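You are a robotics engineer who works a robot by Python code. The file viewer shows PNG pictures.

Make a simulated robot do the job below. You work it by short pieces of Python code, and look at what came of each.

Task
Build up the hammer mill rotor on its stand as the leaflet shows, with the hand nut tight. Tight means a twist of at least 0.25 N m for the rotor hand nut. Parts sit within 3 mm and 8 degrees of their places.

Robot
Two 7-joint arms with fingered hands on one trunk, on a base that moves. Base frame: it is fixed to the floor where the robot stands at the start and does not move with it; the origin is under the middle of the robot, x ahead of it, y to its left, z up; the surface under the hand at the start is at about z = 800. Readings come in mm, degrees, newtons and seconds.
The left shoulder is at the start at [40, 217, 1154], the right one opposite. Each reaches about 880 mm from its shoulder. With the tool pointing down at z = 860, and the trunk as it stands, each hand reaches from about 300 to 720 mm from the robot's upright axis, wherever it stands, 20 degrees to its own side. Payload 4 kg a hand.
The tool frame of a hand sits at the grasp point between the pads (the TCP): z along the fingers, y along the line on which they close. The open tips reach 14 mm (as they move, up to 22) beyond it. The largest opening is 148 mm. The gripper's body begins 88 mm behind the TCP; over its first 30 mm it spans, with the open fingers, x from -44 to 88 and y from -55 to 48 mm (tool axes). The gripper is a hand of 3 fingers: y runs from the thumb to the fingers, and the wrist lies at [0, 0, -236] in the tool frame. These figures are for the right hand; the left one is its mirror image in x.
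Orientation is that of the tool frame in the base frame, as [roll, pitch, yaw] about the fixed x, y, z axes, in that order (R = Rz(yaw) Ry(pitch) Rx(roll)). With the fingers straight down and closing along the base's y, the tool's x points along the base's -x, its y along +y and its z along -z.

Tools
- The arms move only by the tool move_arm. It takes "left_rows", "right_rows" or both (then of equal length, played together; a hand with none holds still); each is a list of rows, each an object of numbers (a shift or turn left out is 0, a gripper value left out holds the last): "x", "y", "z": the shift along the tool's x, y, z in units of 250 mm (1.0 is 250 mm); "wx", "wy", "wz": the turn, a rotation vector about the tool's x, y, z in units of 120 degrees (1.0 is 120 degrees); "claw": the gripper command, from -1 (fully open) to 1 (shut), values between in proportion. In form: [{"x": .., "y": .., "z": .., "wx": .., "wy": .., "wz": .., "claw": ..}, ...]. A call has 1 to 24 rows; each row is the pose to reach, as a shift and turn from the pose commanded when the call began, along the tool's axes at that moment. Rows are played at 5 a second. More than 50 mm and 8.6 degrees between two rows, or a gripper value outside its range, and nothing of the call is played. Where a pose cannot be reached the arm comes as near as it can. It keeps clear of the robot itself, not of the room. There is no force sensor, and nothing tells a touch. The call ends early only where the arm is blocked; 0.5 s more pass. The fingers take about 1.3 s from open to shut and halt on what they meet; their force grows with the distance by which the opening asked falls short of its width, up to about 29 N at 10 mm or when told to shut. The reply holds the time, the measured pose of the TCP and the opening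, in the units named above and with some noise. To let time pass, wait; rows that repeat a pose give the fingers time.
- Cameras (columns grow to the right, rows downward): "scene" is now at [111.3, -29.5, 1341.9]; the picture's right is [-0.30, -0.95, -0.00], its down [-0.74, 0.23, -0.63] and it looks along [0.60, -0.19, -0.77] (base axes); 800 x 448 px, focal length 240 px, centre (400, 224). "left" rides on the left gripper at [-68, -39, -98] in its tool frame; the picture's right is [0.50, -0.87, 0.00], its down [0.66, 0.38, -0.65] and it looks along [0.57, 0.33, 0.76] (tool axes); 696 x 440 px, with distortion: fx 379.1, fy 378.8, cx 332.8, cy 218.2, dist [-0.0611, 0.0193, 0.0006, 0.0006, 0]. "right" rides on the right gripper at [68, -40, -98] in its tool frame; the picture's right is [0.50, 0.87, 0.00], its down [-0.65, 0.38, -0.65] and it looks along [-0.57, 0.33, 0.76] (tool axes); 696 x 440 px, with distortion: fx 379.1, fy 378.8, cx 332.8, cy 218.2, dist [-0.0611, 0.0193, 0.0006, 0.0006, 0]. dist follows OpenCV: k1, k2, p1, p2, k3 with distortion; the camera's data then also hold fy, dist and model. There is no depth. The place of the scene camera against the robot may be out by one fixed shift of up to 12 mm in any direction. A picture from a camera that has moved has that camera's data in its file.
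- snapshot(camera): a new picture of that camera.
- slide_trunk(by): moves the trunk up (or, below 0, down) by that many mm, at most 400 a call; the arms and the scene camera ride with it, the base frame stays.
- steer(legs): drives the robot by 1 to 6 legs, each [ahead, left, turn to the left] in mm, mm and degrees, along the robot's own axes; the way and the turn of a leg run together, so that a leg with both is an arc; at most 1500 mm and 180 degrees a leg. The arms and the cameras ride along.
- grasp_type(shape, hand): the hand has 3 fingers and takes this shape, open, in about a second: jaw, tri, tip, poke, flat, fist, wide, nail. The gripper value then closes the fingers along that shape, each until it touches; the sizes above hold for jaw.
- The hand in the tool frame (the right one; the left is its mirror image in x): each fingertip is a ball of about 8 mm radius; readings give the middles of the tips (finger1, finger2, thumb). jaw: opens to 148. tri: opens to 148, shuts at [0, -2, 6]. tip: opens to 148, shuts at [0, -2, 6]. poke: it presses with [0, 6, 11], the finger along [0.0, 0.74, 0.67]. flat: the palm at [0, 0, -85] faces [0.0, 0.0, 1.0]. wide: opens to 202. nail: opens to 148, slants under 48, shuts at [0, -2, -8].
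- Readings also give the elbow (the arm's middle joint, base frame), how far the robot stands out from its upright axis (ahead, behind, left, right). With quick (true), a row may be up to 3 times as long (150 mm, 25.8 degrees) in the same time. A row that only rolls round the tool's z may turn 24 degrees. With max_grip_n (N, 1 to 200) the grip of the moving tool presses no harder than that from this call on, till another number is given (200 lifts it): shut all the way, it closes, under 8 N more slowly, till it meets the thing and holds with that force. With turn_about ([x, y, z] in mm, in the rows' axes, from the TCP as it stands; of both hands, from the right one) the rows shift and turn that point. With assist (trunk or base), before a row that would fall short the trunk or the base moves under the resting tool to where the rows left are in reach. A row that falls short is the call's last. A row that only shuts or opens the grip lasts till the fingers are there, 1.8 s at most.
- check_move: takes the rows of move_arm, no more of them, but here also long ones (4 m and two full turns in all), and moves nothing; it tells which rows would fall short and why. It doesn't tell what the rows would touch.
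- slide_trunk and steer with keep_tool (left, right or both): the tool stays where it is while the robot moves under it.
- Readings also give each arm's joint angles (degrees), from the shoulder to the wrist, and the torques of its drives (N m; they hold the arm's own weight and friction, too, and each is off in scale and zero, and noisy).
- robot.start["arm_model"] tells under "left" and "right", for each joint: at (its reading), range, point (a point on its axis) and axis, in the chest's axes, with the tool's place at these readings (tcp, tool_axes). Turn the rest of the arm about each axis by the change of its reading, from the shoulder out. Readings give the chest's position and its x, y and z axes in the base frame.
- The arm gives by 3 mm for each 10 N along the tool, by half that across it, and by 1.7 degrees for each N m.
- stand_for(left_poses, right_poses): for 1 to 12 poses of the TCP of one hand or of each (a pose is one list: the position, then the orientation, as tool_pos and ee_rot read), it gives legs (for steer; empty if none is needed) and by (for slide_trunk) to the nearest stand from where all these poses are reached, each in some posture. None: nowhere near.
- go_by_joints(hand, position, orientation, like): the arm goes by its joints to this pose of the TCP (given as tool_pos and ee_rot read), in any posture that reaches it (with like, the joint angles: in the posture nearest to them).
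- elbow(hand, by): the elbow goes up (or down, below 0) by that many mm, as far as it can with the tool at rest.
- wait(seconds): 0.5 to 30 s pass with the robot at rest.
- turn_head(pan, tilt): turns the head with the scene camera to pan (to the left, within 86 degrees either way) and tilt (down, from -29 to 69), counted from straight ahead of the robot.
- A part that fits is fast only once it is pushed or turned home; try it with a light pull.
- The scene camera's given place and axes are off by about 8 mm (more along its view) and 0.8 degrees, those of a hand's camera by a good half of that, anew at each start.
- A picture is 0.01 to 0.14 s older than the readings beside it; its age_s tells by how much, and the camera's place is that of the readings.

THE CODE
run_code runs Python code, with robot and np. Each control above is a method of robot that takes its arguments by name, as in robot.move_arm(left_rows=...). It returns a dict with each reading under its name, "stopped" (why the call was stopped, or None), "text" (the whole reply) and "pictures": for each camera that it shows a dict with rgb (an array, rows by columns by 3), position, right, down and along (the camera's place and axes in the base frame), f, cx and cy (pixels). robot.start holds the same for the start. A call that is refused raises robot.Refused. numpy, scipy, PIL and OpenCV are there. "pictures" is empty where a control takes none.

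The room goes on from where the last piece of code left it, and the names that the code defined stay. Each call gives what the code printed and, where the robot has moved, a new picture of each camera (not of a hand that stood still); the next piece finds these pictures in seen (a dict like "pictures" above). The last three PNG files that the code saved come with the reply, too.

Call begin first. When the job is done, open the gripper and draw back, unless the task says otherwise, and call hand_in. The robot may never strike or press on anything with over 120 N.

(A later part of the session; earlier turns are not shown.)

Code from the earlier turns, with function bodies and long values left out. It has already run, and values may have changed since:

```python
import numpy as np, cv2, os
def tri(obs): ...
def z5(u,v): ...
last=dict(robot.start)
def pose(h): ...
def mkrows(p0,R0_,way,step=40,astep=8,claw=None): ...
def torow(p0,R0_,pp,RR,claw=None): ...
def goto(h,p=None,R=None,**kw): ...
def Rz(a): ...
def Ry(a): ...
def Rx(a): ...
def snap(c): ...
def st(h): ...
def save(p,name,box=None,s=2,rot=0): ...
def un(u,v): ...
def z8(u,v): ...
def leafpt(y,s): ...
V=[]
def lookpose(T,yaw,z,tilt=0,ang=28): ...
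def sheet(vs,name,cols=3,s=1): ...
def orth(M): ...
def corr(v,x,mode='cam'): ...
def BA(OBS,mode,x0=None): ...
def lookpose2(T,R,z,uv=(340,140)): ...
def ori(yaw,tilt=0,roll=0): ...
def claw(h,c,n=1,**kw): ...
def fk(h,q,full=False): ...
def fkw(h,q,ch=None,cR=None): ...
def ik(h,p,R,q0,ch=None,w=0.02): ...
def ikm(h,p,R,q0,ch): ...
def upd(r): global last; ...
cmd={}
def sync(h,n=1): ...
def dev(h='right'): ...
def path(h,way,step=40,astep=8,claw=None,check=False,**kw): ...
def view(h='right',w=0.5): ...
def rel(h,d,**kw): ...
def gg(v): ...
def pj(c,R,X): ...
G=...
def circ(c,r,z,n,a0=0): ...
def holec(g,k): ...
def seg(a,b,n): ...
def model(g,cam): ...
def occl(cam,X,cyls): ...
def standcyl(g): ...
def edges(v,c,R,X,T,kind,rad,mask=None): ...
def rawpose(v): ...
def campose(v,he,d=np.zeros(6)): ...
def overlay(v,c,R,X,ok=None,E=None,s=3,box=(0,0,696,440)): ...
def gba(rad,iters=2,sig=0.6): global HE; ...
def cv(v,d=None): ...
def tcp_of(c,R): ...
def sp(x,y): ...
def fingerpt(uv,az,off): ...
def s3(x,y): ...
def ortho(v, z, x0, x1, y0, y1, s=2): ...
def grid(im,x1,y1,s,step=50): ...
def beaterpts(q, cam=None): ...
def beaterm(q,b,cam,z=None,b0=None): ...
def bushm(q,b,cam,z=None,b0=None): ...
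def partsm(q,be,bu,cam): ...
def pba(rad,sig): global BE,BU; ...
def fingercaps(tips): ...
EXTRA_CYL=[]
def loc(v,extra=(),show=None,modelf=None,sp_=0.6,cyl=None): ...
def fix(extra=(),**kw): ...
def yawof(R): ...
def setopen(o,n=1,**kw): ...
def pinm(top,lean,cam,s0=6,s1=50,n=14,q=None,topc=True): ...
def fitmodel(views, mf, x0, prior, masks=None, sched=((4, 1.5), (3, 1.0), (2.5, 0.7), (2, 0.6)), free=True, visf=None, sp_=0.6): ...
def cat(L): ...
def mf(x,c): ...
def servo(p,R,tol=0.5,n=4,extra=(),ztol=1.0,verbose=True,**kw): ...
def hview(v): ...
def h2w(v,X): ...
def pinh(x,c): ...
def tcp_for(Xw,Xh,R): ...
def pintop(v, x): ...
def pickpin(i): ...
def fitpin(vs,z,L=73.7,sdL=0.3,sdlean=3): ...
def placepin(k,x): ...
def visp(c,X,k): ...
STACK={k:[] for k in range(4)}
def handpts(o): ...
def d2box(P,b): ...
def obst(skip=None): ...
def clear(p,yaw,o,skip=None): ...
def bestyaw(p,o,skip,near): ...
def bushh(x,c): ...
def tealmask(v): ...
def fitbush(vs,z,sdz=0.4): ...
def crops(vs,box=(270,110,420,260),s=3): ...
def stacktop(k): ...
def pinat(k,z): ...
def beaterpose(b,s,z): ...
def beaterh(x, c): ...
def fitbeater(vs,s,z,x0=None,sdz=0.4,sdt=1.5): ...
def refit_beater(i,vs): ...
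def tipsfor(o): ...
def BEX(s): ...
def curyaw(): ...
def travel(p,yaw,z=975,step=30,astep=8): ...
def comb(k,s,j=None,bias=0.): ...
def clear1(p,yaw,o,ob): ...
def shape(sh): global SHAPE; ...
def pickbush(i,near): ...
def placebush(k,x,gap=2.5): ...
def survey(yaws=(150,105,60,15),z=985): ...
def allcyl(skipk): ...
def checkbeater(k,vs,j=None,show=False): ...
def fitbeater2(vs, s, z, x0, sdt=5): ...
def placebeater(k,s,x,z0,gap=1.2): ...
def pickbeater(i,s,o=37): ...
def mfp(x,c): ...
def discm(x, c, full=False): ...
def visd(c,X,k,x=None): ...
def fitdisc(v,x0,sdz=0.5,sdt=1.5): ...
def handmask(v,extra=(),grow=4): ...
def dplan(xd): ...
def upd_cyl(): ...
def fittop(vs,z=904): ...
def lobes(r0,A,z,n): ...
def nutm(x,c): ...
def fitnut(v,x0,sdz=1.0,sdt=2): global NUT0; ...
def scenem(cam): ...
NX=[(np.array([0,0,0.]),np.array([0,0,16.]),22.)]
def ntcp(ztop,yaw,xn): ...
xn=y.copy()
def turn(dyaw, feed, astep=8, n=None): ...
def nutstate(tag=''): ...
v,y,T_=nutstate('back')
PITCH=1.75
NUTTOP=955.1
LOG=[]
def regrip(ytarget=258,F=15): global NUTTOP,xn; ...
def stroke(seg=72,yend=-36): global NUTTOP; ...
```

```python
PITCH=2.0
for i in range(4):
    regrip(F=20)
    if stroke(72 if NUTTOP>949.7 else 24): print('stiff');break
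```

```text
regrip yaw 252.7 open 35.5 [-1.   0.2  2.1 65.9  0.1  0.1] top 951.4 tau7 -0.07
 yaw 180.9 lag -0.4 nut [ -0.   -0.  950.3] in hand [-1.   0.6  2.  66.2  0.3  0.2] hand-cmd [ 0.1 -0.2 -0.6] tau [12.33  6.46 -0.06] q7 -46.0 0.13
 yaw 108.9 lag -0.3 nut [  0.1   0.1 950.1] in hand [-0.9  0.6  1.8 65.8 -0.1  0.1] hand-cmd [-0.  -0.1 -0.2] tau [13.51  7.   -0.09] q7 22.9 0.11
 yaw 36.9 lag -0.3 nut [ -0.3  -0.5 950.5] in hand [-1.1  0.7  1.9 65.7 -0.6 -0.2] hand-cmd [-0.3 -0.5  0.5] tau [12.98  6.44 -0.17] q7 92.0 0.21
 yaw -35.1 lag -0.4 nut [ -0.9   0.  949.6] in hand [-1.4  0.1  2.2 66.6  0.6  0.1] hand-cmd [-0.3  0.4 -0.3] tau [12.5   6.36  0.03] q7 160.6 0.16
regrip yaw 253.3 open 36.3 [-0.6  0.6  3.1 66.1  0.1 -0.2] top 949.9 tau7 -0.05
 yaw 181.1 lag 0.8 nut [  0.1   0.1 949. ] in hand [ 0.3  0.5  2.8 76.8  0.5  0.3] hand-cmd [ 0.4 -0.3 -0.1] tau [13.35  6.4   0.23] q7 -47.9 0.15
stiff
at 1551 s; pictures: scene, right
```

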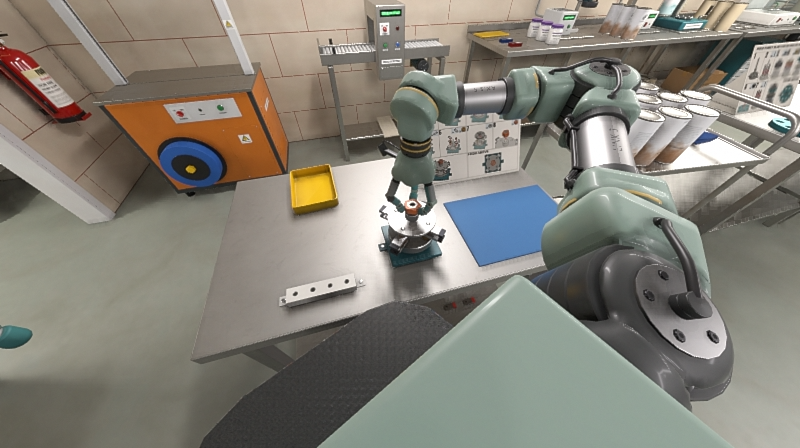

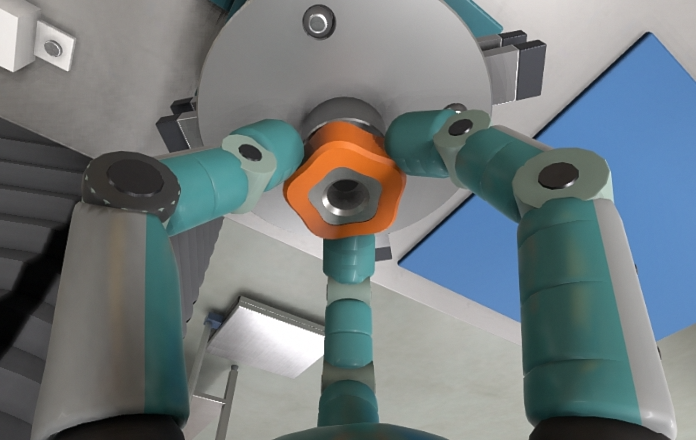

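```python
def tau7(n=6):
    t=[]
    for i in range(n): upd(robot.wait(seconds=0.5));t.append(last['right_joint torques'][6])
    return np.mean(t),np.std(t)
base=np.mean([l[0] for l in LOG[:-1]]);print('baseline',base,np.std([l[0] for l in LOG[:-1]]))
xn=y=fitnut(V[-1],np.r_[xn[:3],76,0,0])[0]
def tight_state(tag):
    global xn
    t=tau7();v=loc(view(w=0),NX);y,qq,_=fitnut(v,xn);xn=y;T_=h2w(v,y[:3]);yw=yawof(v['eR']);lag=(yw-yawof(cmd['right'][1])+180)%360-180
    print(tag,'cmd yaw %.1f lag %.1f nut az %.1f in hand %.1f top %.1f torque %.2f +-%.2f'%(curyaw(),lag,(yw+y[3])%360,y[3],T_[2],t[0]-base,t[1]),v['open']);return t[0]-base
tight_state('now')
claw('right',1,2,max_grip_n=30);tight_state('firm')
for i in range(8):
    turn(-4,0.02,n=2);t=tight_state(i)
    if t>0.5 or xn[3]>95: break
```

```text
baseline -0.051000000000000004 0.05204805471869242
now cmd yaw 181.1 lag 1.0 nut az 257.0 in hand 74.9 top 949.0 torque 0.42 +-0.04 35.6
firm cmd yaw 181.1 lag 0.9 nut az 257.0 in hand 74.9 top 949.0 torque 0.40 +-0.03 35.7
0 cmd yaw 177.1 lag 1.0 nut az 254.6 in hand 76.6 top 949.1 torque 0.48 +-0.03 35.4
1 cmd yaw 173.1 lag 1.1 nut az 251.3 in hand 77.2 top 949.0 torque 0.53 +-0.03 35.3
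at 1566 s; pictures: scene, right
```

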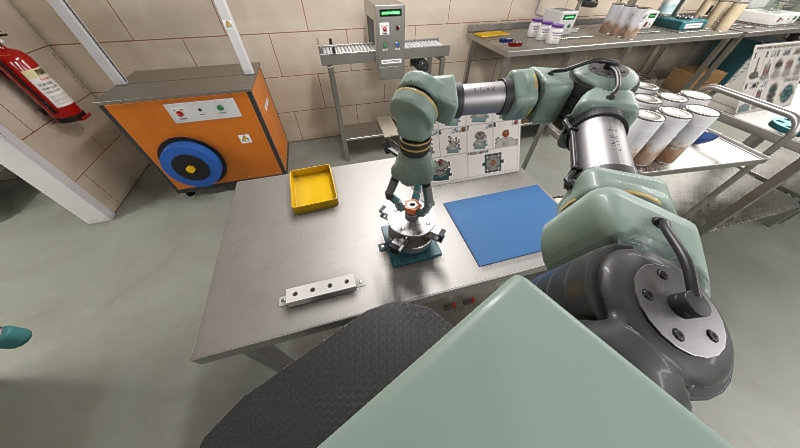

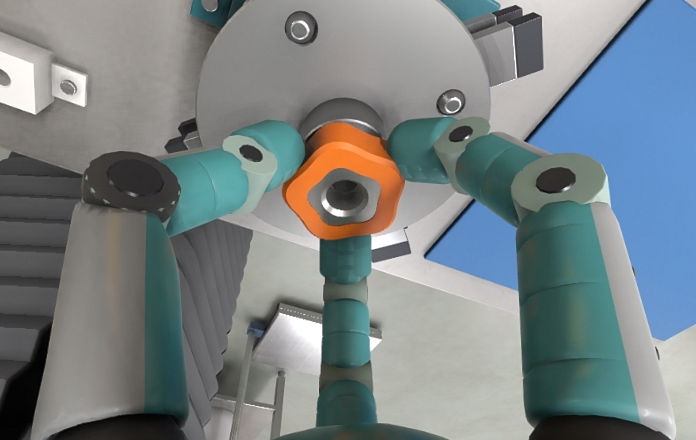

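```python
setopen(58,2);print('free torque',tau7(4));tight_state('released')
fix(NX);rel('right',[0,0,45],step=10)
NUTCYL=[(G['cx'],G['cy'],22,925,949)];EXTRA_CYL.append(NUTCYL[0])
vs=survey((150,105,60,15,-30),z=1000)
xt=fittop(vs,905)
for k in range(4):
    for j,s_ in enumerate(STACK[k]):
        if s_=='be': checkbeater(k,vs,j)
NUT0=np.array([G['cx'],G['cy'],949,251.3,0,0]);xf=fitmodel(vs,nutm,NUT0,[2,2,2,10,2,2]);print('nut',xf[0],xf[2])
sheet([v['rgb'][0:290,170:520] for v in (vs[0],vs[2])],'s2.png',cols=2,s=2)
```

```text
free torque (np.float64(-0.0675), np.float64(0.0645658578507248))
released cmd yaw 173.1 lag 0.1 nut az 252.0 in hand 78.8 top 949.5 torque 0.01 +-0.04 58.4
top disc [ 489.89 -154.23  905.14   43.81    0.39    0.04] (1161, 0.45) [0.08 0.08 0.15 0.1  0.16 0.18]
BL layer 2 dz 1.1 az err -0.1 roll 0.1 droop 3.8 (18, 0.47) [1.4 0.9 1.9 1.7]
BL layer 4 dz 0.2 az err 1.2 roll 0.1 droop 2.6 (123, 0.38) [0.6 0.2 0.8 0.9]
FL layer 1 dz 1.2 az err -3.6 roll 0.2 droop 3.1 (14, 0.27) [1.3 0.9 1.9 1.8]
FL layer 3 dz -0.2 az err -1.5 roll 0.4 droop 2.0 (95, 0.32) [0.8 0.2 1.  1.1]
FR layer 2 dz -1.4 az err -0.5 roll 0.3 droop 1.4 (24, 0.51) [1.1 0.6 1.9 1.7]
FR layer 4 dz 1.8 az err 1.9 roll -0.3 droop 4.8 (117, 0.72) [0.6 0.2 1.  0.9]
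BR layer 1 dz 1.9 az err 0.3 roll -0.0 droop 2.3 (24, 0.96) [1.2 0.8 1.9 2.2]
BR layer 3 dz -0.1 az err 0.2 roll -0.2 droop 1.5 (110, 0.37) [0.8 0.2 1.1 1.2]
nut [ 489.29 -154.06  949.35  251.63   -0.1    -0.14] (450, 0.18)
at 1588 s; pictures: scene, right, s2.png
```

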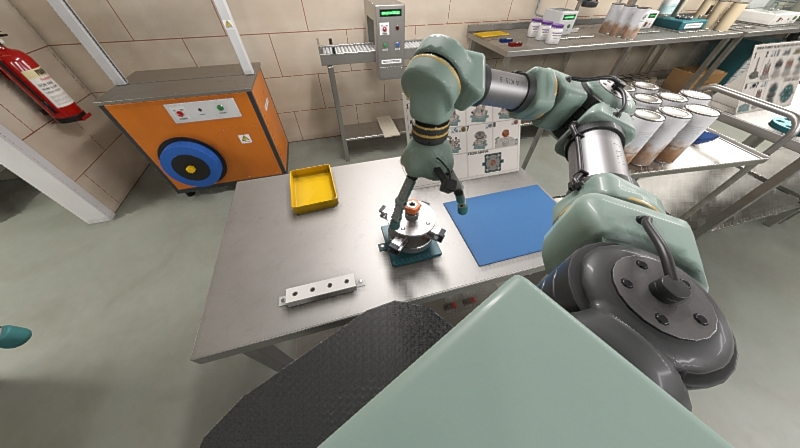

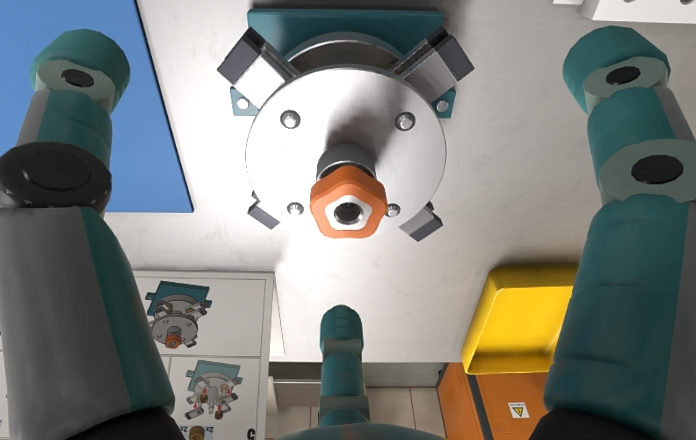

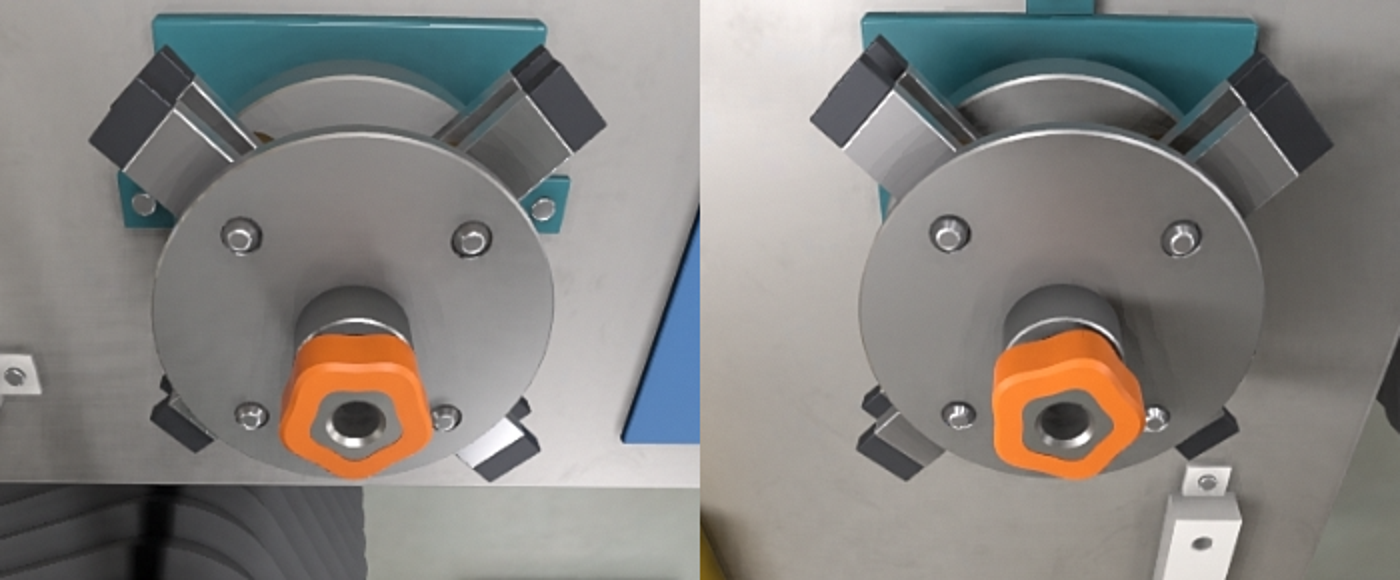

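```python
travel([470,-380,1000],60,1000)
Rs=ori(60,-36);ps=np.array([490,-335,895.])
W=ps+handpts(148)[0]@Rs.T;print('nearest finger to rotor axis',np.hypot(W[:,0]-G['cx'],W[:,1]-G['cy']).min(),'lowest',W[:,2].min())
r=path('right',[([490,-380,980],Rs),([490,-380,895],None),(ps,None)],check=True)
if 'every row' in r['text']:
    path('right',[([490,-380,980],Rs),([490,-380,895],None),(ps,None)],step=20);a=view()
    rel('right',[55,-10,0],step=20);b=view()
    sheet([cv2.resize(a['rgb'][130:350,210:480],None,fx=3.3,fy=3.3,interpolation=cv2.INTER_CUBIC),cv2.resize(b['rgb'][130:350,270:540],None,fx=3.3,fy=3.3,interpolation=cv2.INTER_CUBIC)],'s1.png',cols=2)
```

```text
nearest finger to rotor axis 111.56966882877632 lowest 866.046702689759
every row is in reach
at 1596 s; pictures: scene, right, s1.png
```

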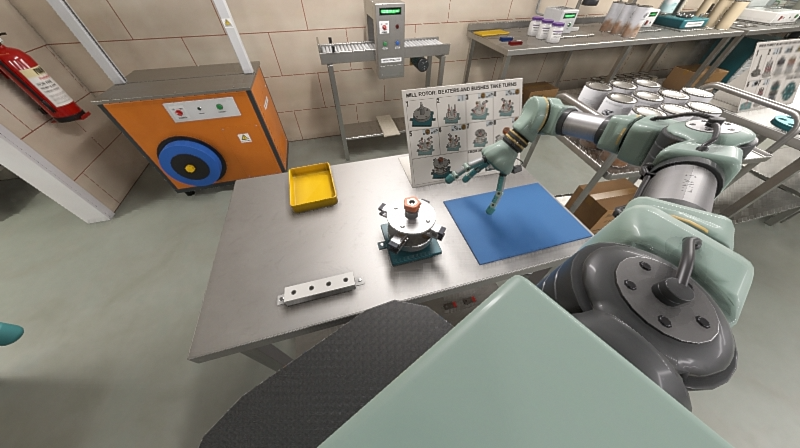

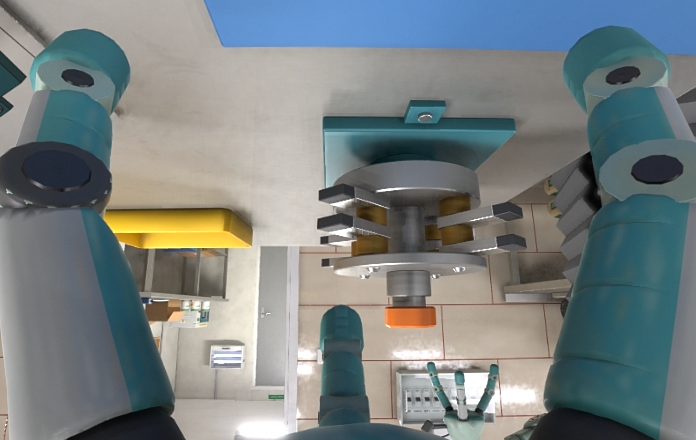

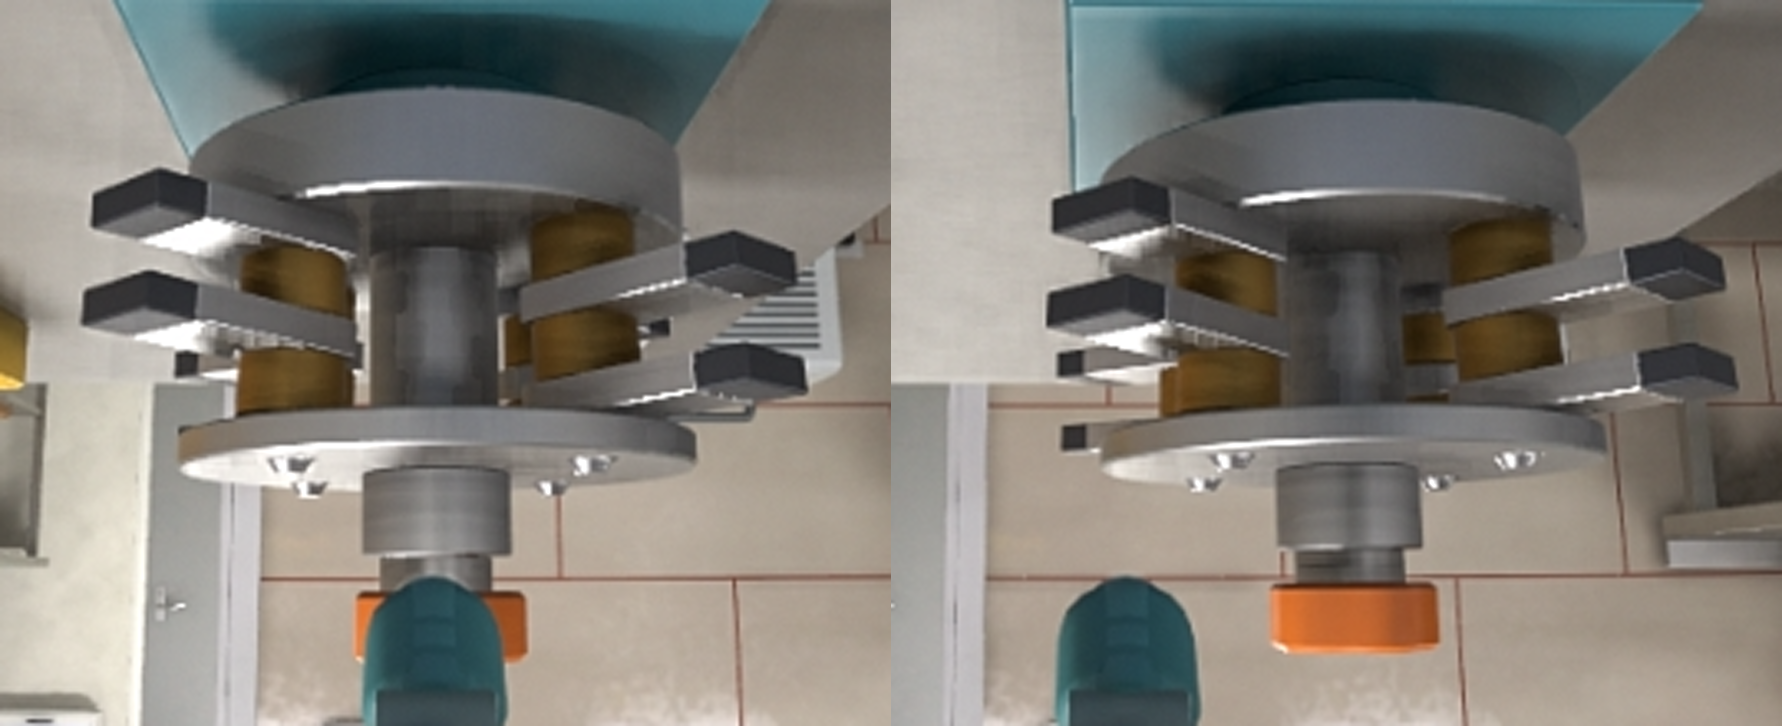

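```python
path('right',[([490,-400,900],None),([490,-400,1000],None),([420,-420,1080],ori(30))],step=25)
upd(robot.wait(seconds=3));v=fix();print(v['q_'],last['right_opening'],last['right_tool_pos'],last['left_tool_pos'])
s_=snap('scene');save(s_,'s1.png',box=(270,130,600,320),s=4)
```

```text
(212, 0.33, [0.37, 0.4, 0.38]) 147.2 [423.0, -422.2, 1077.6] [261.8, 446.8, 1078.7]
at 1603 s; pictures: scene, right, s1.png
```

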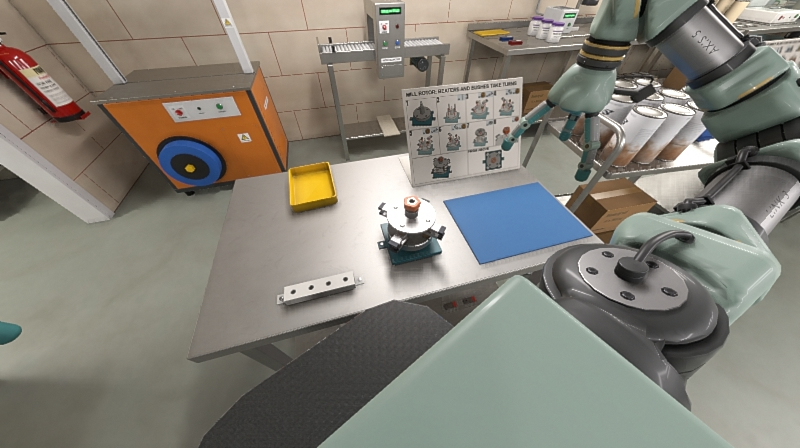

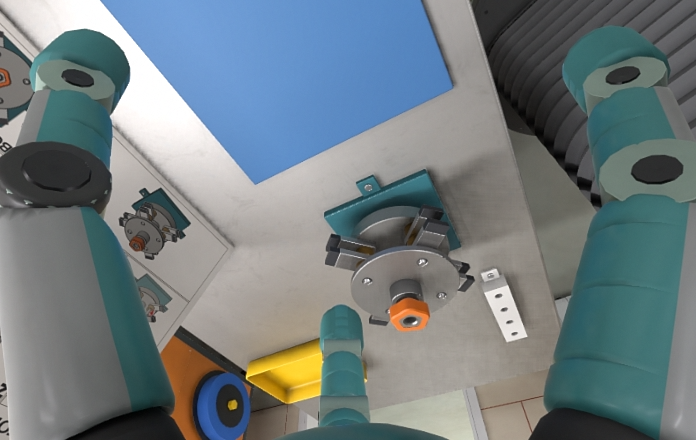

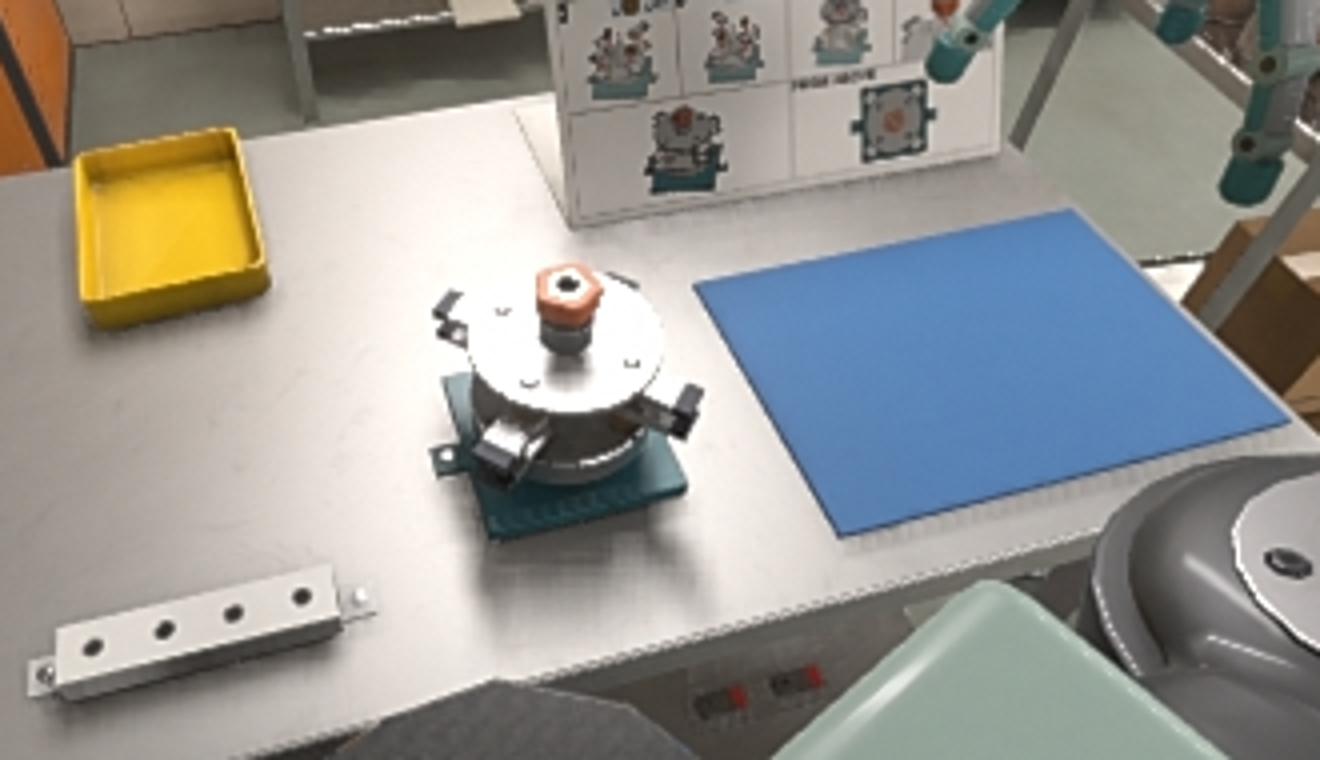

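Request:
hand_in()

```text
Handed in.
```

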